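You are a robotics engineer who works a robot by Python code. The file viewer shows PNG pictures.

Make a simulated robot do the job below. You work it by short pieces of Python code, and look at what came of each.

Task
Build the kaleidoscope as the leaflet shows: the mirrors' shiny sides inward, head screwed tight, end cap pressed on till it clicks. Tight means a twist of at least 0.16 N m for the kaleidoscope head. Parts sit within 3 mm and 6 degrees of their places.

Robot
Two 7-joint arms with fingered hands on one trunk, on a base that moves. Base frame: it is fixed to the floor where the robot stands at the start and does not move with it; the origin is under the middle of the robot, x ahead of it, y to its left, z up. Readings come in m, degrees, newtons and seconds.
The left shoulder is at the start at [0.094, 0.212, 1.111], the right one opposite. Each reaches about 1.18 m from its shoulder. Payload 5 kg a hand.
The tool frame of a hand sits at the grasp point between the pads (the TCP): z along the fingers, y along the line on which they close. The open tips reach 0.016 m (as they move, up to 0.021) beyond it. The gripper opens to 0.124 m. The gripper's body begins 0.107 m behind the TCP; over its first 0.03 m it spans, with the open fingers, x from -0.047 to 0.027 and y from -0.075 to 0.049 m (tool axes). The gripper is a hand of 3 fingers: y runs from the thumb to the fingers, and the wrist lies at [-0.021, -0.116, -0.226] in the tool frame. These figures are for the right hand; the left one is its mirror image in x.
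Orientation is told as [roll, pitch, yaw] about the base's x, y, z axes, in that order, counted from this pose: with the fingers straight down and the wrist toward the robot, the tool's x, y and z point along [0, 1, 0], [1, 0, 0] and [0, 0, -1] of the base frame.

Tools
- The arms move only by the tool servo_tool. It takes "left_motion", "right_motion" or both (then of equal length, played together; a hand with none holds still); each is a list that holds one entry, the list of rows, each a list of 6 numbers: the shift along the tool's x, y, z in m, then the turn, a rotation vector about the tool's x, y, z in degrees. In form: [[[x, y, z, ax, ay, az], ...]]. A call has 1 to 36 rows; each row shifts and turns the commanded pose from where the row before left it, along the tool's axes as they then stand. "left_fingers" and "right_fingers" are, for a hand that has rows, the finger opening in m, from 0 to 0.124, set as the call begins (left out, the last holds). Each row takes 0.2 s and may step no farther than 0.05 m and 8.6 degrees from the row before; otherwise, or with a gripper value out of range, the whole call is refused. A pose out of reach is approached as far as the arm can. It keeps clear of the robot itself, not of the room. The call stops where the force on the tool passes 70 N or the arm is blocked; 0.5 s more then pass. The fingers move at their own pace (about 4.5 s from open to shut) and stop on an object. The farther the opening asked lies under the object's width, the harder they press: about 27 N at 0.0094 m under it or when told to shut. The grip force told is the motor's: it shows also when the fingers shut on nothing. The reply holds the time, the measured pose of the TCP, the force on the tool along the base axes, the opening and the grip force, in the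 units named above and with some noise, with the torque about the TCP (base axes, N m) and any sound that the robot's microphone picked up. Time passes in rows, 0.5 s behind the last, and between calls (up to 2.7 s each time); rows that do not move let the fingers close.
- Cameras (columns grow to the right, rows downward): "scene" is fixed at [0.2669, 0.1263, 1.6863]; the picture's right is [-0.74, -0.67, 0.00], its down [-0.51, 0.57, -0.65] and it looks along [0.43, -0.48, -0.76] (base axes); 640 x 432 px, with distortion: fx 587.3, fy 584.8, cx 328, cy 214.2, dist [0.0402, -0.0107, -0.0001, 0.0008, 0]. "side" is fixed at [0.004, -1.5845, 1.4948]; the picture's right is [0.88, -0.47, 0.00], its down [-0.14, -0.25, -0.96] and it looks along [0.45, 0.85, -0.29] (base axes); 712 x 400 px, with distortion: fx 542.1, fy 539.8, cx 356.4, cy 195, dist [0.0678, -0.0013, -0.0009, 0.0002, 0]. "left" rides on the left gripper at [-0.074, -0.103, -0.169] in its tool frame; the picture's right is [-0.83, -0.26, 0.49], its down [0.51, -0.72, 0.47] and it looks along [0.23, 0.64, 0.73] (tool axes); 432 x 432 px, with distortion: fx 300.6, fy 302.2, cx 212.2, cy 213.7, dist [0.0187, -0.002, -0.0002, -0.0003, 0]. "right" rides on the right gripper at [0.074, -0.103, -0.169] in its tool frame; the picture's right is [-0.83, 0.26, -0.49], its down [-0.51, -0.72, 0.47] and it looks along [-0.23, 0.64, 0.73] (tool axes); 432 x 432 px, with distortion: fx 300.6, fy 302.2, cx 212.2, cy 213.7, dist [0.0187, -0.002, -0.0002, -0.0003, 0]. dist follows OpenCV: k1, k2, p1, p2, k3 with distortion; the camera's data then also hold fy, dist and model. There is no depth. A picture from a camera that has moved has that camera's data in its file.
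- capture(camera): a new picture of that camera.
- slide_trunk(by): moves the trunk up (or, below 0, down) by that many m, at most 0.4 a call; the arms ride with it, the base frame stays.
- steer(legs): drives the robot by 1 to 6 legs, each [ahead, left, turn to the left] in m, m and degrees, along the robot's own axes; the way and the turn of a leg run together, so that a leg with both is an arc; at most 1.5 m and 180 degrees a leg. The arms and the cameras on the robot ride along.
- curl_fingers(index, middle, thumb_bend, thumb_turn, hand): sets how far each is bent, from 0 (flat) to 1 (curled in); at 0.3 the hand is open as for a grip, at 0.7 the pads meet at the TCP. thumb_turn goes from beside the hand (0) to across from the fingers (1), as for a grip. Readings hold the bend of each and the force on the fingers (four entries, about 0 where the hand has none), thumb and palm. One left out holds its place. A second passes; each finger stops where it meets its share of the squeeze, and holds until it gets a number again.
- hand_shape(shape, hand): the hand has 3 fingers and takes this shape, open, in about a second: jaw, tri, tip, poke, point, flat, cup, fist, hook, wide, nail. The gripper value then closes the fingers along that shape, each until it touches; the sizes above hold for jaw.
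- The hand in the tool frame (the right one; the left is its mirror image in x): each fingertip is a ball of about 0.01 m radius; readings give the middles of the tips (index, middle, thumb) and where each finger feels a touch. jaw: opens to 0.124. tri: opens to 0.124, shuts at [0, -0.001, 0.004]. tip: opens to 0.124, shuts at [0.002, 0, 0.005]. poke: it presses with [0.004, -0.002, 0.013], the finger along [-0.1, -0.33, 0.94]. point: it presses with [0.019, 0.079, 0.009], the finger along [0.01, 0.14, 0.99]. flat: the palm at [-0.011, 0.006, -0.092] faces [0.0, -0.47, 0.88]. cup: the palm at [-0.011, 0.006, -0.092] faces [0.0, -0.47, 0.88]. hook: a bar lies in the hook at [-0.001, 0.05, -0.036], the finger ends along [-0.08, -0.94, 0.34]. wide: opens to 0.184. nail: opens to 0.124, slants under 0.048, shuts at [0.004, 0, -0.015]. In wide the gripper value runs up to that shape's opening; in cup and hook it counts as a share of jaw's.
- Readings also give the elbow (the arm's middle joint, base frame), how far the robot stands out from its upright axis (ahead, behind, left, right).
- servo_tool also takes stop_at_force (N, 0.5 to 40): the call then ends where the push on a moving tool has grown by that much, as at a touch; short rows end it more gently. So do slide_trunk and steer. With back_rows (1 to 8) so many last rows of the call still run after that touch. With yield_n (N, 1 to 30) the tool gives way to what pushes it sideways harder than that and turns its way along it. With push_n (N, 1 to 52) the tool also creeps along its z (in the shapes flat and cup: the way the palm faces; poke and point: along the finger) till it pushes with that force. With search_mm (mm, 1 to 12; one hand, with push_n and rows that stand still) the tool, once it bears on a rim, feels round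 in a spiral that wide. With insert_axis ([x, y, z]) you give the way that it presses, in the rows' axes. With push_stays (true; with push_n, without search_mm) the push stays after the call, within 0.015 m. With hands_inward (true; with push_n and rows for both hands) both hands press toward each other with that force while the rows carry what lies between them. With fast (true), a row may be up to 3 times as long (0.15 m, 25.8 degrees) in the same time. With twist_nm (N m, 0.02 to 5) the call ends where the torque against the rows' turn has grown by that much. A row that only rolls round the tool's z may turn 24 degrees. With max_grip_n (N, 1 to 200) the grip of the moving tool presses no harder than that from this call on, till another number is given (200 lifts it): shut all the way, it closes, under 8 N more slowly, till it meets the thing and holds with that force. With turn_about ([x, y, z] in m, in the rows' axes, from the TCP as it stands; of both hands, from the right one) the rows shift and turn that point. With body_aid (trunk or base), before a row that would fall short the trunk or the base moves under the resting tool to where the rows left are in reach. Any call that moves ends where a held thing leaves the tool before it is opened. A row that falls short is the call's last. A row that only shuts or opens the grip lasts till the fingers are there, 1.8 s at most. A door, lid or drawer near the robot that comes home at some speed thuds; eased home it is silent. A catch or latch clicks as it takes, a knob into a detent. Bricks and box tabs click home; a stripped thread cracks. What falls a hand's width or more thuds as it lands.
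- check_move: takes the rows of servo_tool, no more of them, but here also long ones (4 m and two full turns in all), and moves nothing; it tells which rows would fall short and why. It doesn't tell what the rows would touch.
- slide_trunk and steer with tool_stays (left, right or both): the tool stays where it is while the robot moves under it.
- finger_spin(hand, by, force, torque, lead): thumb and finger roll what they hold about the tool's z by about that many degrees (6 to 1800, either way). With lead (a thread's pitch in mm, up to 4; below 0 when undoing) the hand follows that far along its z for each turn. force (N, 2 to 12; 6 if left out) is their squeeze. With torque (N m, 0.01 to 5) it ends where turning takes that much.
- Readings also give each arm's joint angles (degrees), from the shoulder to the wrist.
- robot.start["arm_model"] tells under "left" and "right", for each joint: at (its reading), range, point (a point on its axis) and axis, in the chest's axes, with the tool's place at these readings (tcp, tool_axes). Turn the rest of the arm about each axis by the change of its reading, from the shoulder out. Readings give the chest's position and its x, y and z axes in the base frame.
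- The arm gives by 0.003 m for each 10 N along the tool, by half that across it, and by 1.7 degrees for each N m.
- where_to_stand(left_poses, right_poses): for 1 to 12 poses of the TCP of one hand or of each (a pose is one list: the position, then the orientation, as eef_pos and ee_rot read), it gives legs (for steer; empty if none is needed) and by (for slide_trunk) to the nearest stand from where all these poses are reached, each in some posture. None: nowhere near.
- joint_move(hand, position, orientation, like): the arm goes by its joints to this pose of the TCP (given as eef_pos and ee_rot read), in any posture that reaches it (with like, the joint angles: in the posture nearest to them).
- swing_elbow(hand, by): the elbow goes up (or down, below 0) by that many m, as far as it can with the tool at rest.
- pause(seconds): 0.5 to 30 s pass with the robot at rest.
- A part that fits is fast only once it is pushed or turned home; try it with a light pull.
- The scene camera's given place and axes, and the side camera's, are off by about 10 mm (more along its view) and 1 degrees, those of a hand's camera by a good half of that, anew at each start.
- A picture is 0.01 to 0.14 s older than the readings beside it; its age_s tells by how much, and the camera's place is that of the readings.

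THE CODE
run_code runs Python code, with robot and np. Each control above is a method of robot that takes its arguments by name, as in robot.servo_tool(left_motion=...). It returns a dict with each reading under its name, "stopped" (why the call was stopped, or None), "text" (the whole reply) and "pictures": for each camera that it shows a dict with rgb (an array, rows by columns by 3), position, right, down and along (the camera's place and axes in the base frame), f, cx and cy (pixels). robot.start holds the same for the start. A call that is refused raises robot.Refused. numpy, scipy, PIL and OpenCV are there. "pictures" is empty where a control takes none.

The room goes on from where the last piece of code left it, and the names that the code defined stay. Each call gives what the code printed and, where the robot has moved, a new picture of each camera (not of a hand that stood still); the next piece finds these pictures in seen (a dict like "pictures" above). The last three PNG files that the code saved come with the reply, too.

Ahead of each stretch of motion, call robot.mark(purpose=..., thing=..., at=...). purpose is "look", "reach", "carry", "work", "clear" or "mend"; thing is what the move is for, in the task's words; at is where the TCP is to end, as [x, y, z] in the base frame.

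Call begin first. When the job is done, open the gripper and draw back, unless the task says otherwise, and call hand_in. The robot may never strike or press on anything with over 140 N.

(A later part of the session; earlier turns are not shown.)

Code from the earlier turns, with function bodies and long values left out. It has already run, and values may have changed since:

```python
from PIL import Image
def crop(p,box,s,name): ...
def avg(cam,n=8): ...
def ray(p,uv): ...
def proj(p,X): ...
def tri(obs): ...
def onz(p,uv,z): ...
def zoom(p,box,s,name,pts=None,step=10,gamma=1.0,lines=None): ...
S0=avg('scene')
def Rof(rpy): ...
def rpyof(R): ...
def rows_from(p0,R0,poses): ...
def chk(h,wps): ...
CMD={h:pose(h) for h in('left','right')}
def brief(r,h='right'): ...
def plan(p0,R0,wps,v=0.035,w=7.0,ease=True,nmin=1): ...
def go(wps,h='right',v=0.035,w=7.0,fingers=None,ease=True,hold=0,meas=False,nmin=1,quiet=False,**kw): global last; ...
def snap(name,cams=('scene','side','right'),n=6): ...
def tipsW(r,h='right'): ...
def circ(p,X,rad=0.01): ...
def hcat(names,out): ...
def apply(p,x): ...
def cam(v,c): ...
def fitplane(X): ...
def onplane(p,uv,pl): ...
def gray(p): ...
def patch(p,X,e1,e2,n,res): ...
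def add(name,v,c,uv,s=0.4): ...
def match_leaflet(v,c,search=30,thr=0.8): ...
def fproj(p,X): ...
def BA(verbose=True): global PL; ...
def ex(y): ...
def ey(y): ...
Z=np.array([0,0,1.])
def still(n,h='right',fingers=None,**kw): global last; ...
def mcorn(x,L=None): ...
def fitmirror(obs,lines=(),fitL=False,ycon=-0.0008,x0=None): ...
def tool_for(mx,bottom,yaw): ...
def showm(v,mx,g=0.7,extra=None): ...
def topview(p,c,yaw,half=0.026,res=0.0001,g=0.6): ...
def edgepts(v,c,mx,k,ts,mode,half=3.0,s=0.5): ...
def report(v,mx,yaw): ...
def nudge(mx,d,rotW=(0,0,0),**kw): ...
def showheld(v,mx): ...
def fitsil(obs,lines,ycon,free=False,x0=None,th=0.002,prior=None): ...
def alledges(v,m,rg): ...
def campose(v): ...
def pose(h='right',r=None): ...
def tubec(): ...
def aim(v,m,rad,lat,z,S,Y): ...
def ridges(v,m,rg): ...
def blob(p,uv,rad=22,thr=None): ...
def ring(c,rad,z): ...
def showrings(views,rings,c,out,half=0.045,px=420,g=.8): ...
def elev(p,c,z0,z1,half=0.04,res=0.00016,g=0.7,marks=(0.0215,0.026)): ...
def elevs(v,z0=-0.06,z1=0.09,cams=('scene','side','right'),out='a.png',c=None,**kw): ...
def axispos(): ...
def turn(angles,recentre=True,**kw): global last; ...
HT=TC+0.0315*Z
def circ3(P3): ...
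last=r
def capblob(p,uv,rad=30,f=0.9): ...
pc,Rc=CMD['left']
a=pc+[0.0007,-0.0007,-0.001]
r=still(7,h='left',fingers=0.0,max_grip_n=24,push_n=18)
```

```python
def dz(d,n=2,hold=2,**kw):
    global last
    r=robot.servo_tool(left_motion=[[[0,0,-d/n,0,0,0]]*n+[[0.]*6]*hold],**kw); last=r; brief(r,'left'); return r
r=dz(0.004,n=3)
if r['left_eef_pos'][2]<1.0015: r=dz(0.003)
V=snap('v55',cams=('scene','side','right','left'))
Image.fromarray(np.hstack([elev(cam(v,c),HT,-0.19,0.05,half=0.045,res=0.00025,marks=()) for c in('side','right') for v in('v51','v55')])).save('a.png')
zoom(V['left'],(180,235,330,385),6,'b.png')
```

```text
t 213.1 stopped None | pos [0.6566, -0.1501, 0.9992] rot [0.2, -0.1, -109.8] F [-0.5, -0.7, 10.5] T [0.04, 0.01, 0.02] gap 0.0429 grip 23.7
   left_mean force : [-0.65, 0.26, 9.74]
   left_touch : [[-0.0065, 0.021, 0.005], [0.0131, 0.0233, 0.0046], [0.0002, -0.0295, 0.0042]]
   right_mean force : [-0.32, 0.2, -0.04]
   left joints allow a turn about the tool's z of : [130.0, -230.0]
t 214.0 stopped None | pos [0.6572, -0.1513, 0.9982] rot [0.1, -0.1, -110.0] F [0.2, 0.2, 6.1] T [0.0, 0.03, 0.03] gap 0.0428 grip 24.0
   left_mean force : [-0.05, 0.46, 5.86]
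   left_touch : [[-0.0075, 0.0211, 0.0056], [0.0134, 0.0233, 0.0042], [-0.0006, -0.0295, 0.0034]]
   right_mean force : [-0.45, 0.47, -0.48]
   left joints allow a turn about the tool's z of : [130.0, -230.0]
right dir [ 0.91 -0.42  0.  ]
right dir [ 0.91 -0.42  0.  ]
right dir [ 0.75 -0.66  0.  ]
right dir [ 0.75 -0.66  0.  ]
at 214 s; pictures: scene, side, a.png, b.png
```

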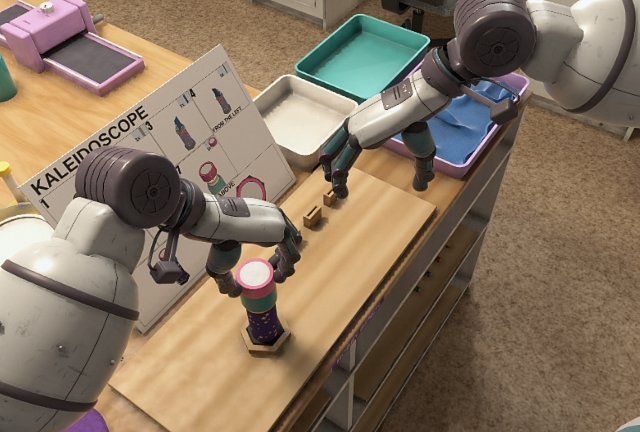

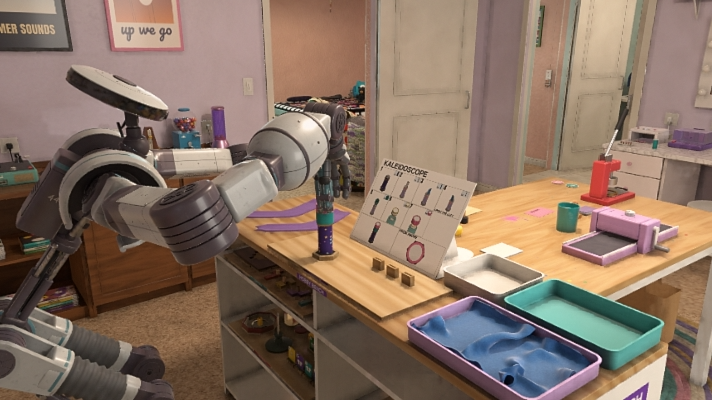

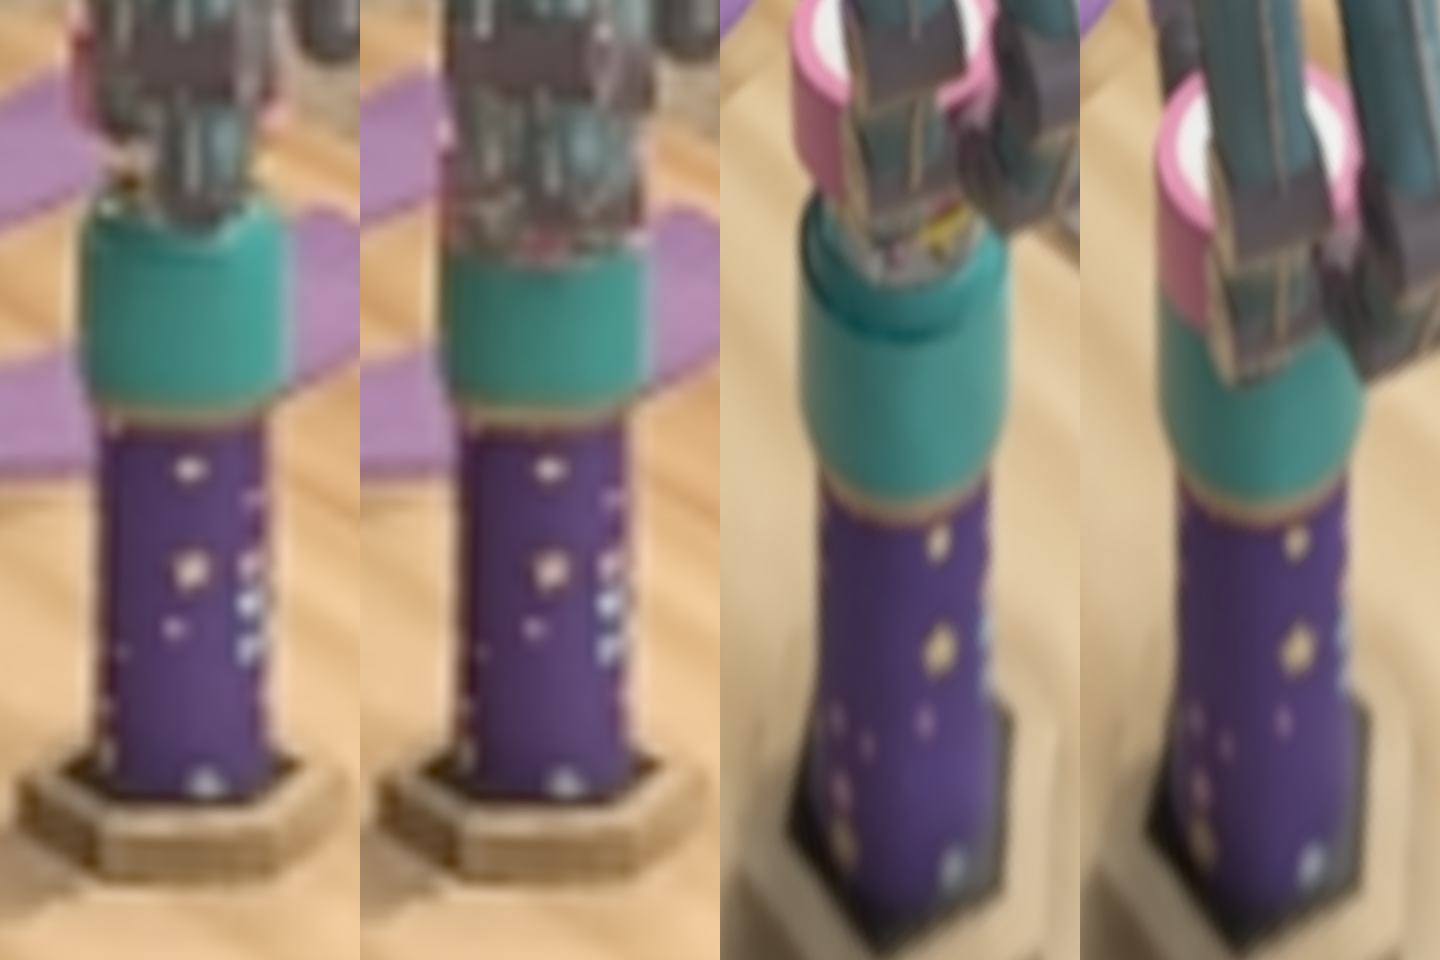

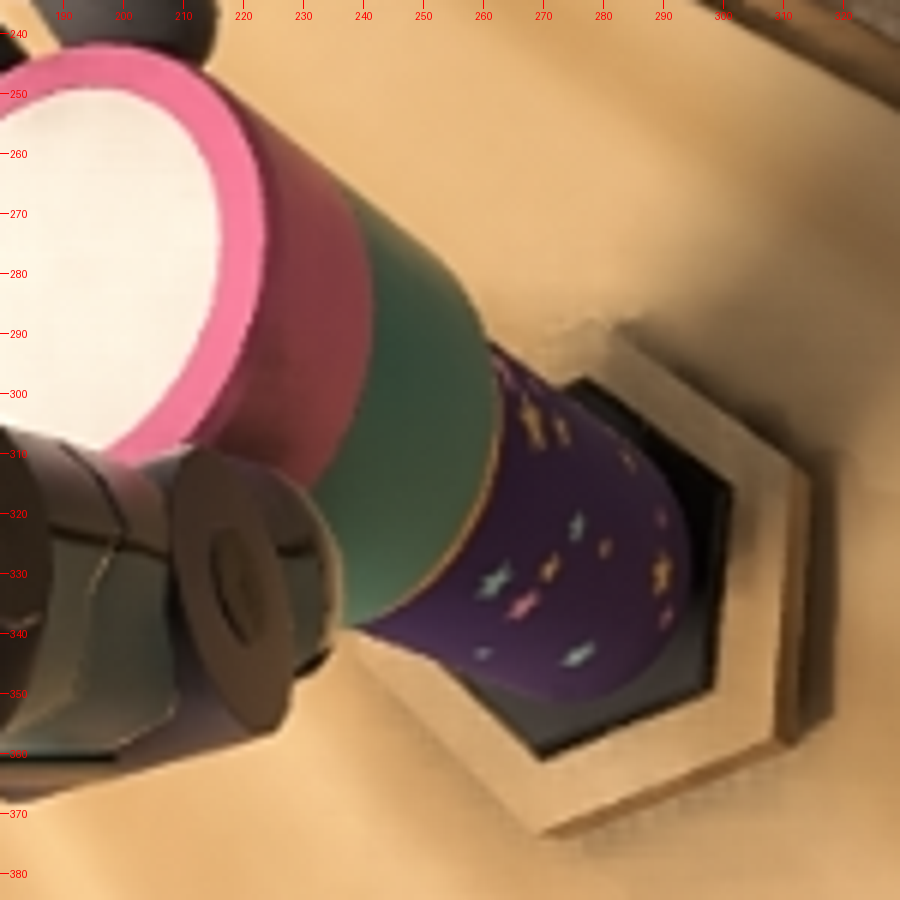

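```python
r=dz(0.0075,n=4,hold=3)
V=snap('v56',cams=('scene','side','right','left'))
Image.fromarray(np.hstack([elev(cam(v,c),HT,-0.19,0.05,half=0.045,res=0.00025,marks=()) for c in('side','right') for v in('v55','v56')])).save('a.png')
zoom(V['left'],(180,235,330,385),6,'b.png')
```

```text
t 215.5 stopped None | pos [0.6576, -0.1501, 1.0032] rot [0.0, -0.1, -110.0] F [0.0, 0.5, -1.9] T [0.03, 0.01, 0.0] gap 0.0422 grip 23.8
   left_mean force : [0.14, -0.24, -2.19]
   left_touch : [[-0.0062, 0.021, 0.0046], [0.0141, 0.0232, 0.0047], [-0.0007, -0.0293, 0.0046]]
   right_mean force : [-0.13, 0.04, -0.6]
   left joints allow a turn about the tool's z of : [130.0, -230.0]
right dir [ 0.91 -0.42  0.  ]
right dir [ 0.91 -0.42  0.  ]
right dir [ 0.75 -0.66  0.  ]
right dir [ 0.75 -0.66  0.  ]
at 216 s; pictures: scene, left, side, a.png, b.png
```

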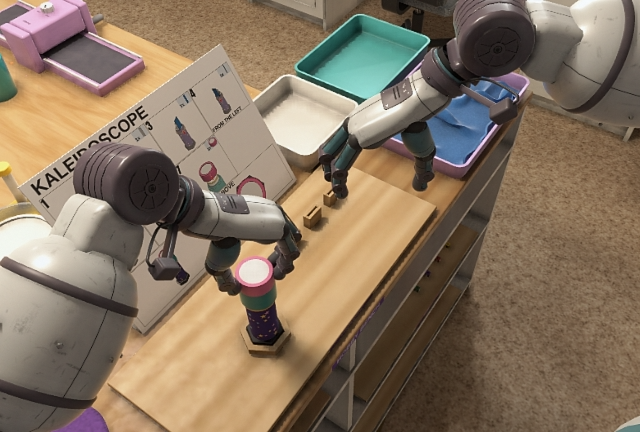

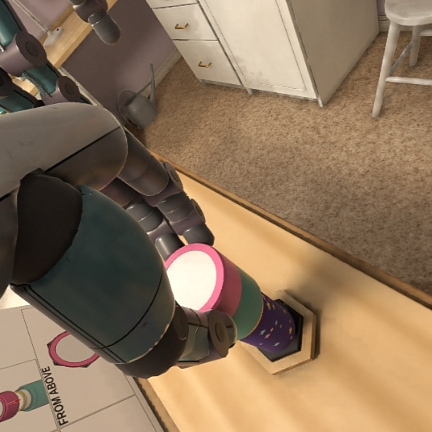

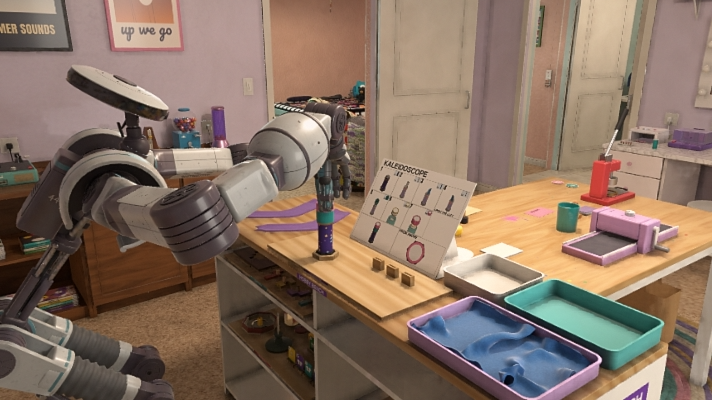

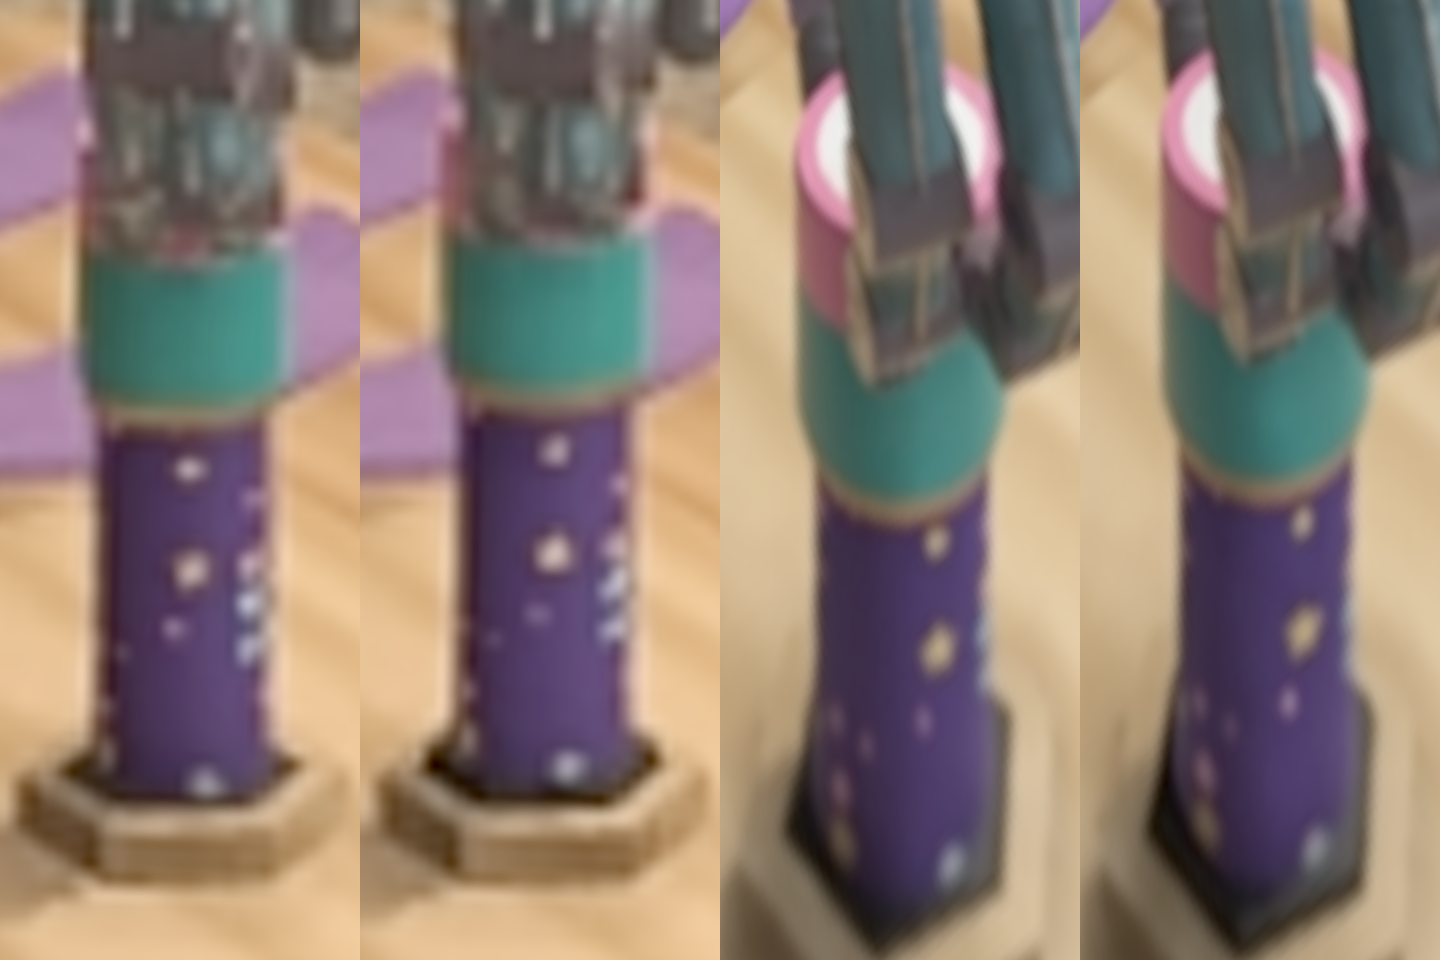

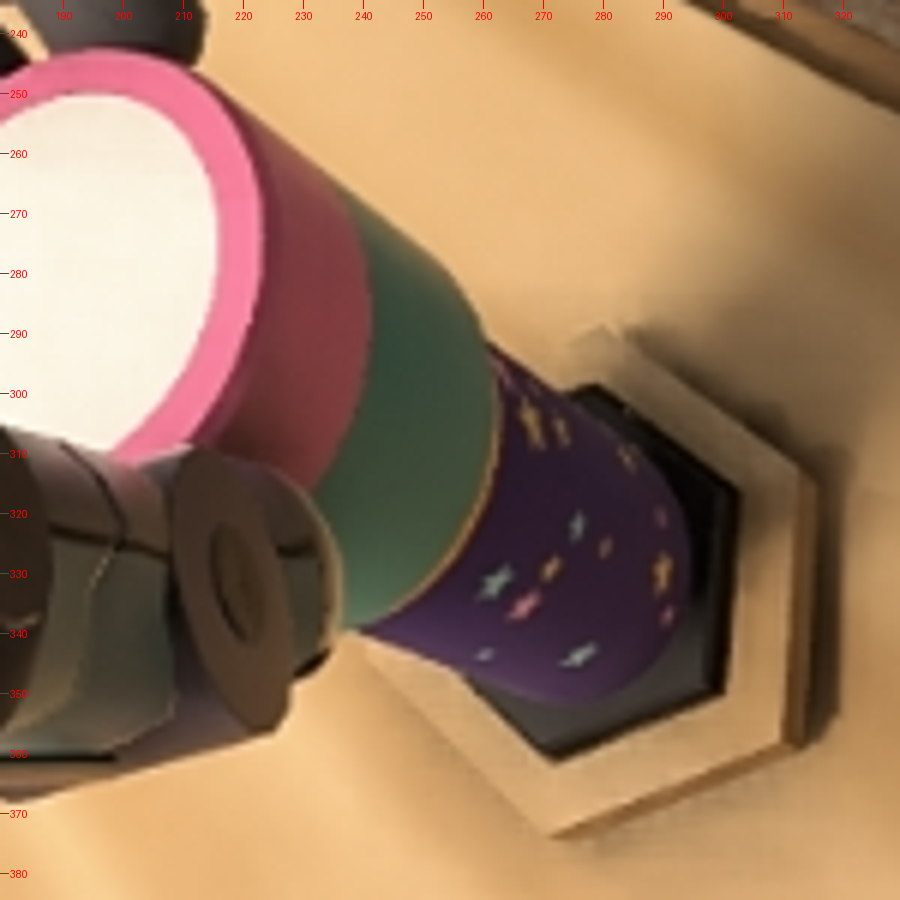

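```python
r=dz(-0.0055,n=4,hold=2)
if r['left_mean force'][2]<-0.8: r=dz(-0.0015,n=1,hold=2)
if r['left_mean force'][2]>-0.9 and r['left_eef_pos'][2]<1.0005:
    pc,Rc=pose('left'); CMD['left']=(pc,Rc)
    robot.mark(purpose='clear',thing='end cap',at=[0.68,0.02,1.10])
    r=still(3,h='left',fingers=0.085)
    if r['left_finger_gap']>0.062:
        r=go([(pc+[0,0.001,0.035],Rc),([0.68,0.02,1.10],[0,0,-95])],h='left',v=0.026)
V=snap('v57',cams=('scene','side','right','left'))
elevs('v57',c=HT,z0=-0.19,z1=0.05,half=0.045,res=0.00025,marks=(0.026,),cams=('scene','side','right','left'))
Image.fromarray(np.uint8(np.hstack([S0['rgb'],V['scene']['rgb']]))).save('b.png')
```

```text
t 216.8 stopped None | pos [0.6573, -0.1519, 0.999] rot [0.1, -0.1, -110.0] F [-0.2, 0.5, 1.2] T [0.01, -0.04, 0.02] gap 0.0422 grip 24.3
   left_mean force : [-0.48, 0.45, 1.12]
   left_touch : [[-0.0063, 0.0209, 0.0045], [0.014, 0.0228, 0.0046], [0.0001, -0.0292, 0.004]]
   right_mean force : [-0.14, 0.34, 0.12]
   left joints allow a turn about the tool's z of : [130.0, -230.0]
t 218.8 stopped None | pos [0.6577, -0.1517, 0.9981] rot [0.1, -0.1, -110.0] F [0.1, 0.7, 0.3] T [0.0, 0.0, 0.01] gap 0.0862 grip 0.1
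   left_mean force : [-0.25, 0.14, 0.67]
   right_mean force : [-0.08, -0.1, -0.04]
   left joints allow a turn about the tool's z of : [130.0, -230.0]
[[-0.0089, 0.0516, 0.0049], [0.0161, 0.0517, 0.0052], [-0.0008, -0.0538, 0.0049]] [0.0, 0.0, 0.1, 0.0, 0.0, 0.1]
t 221.4 stopped None | pos [0.6783, 0.0208, 1.0993] rot [0.1, -0.1, -95.3] F [0.4, 0.0, 0.2] T [0.01, 0.03, -0.02] gap 0.0862 grip 0.1
   left joints allow a turn about the tool's z of : [130.0, -210.0]
right dir [-0.56 -0.83  0.  ]
right dir [ 0.91 -0.42  0.  ]
right dir [ 0.75 -0.66  0.  ]
right dir [-0.99 -0.17  0.  ]
at 221 s; pictures: scene, left, side, a.png, b.png
```

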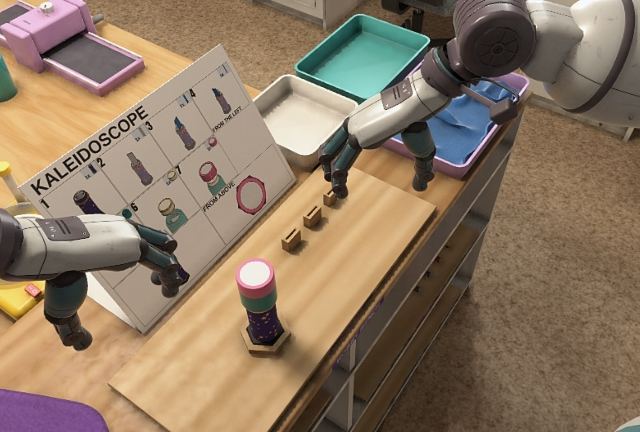

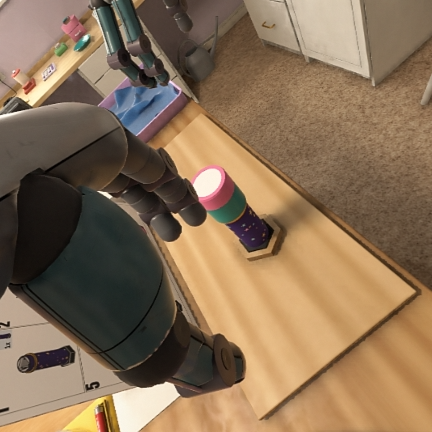

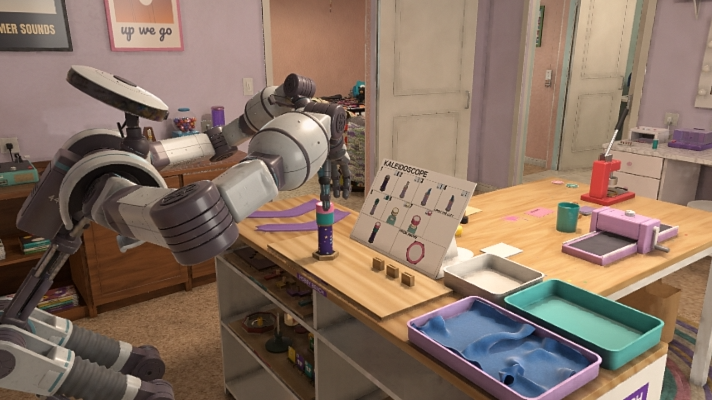

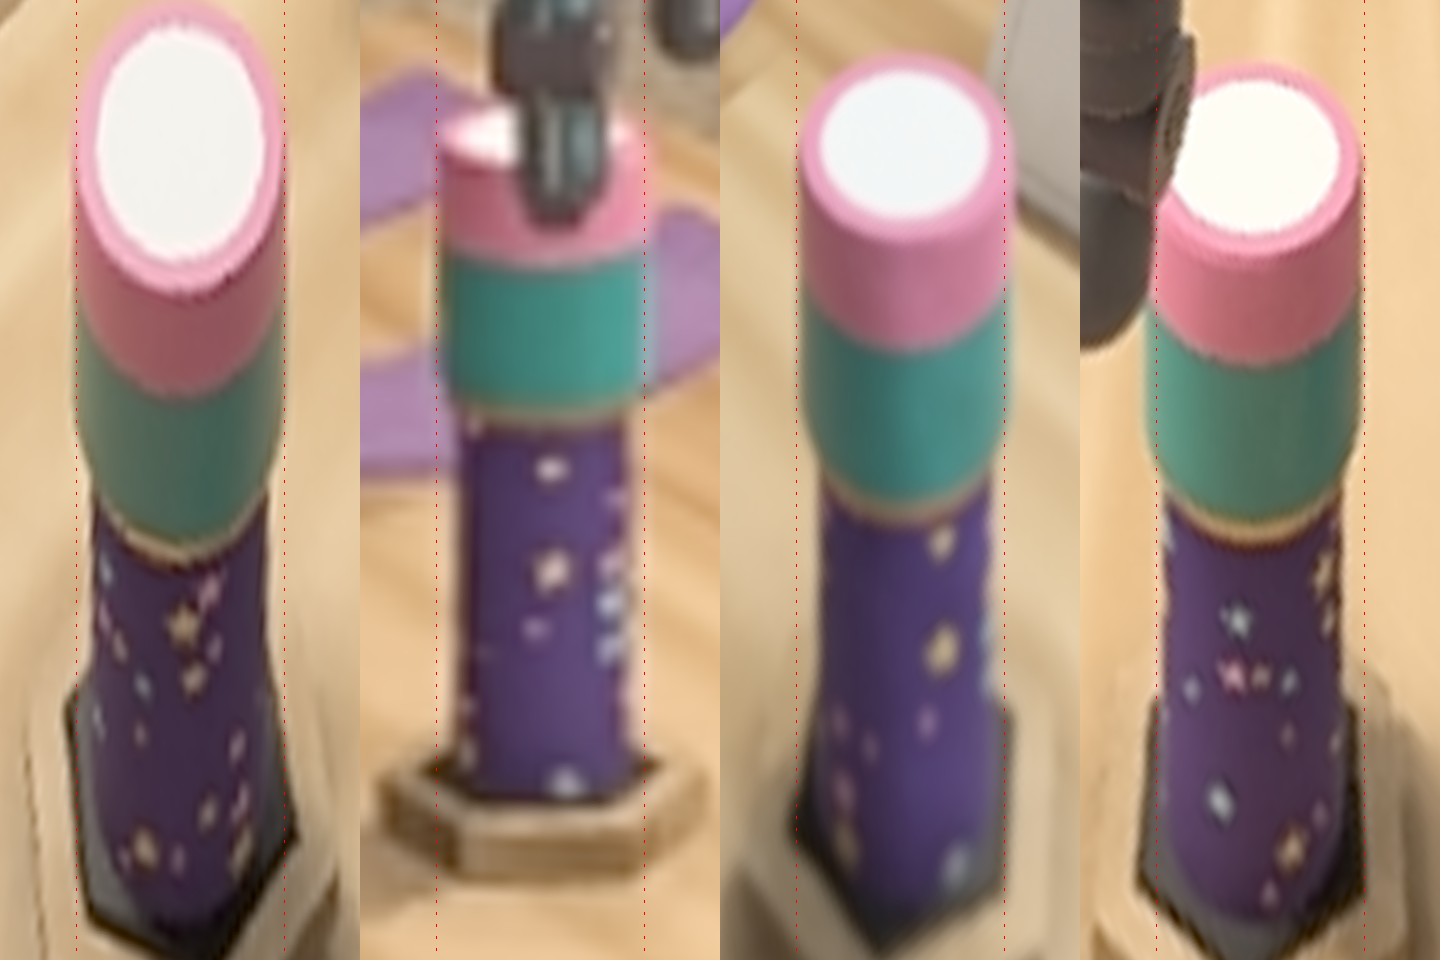

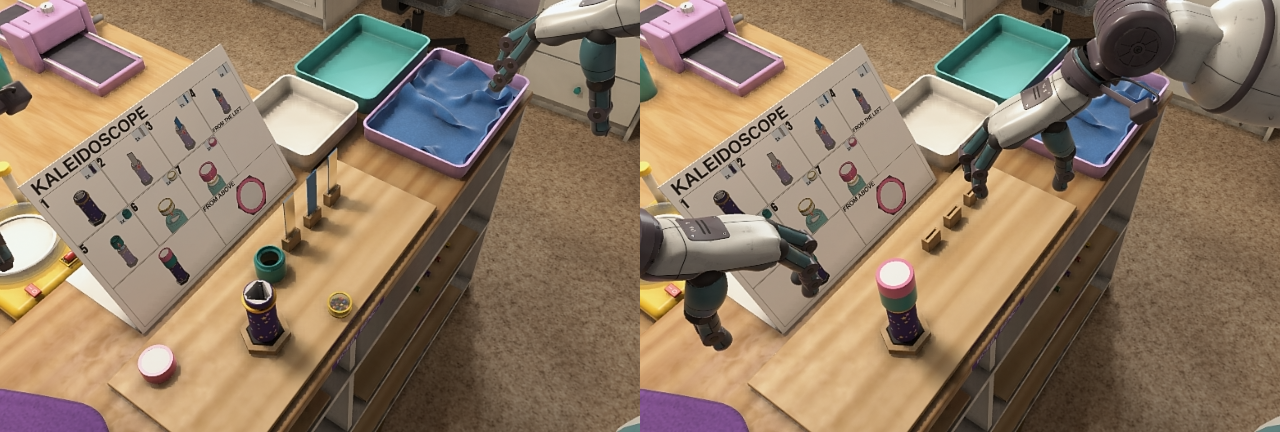

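Request:
hand_in()

```text
Handed in.
```

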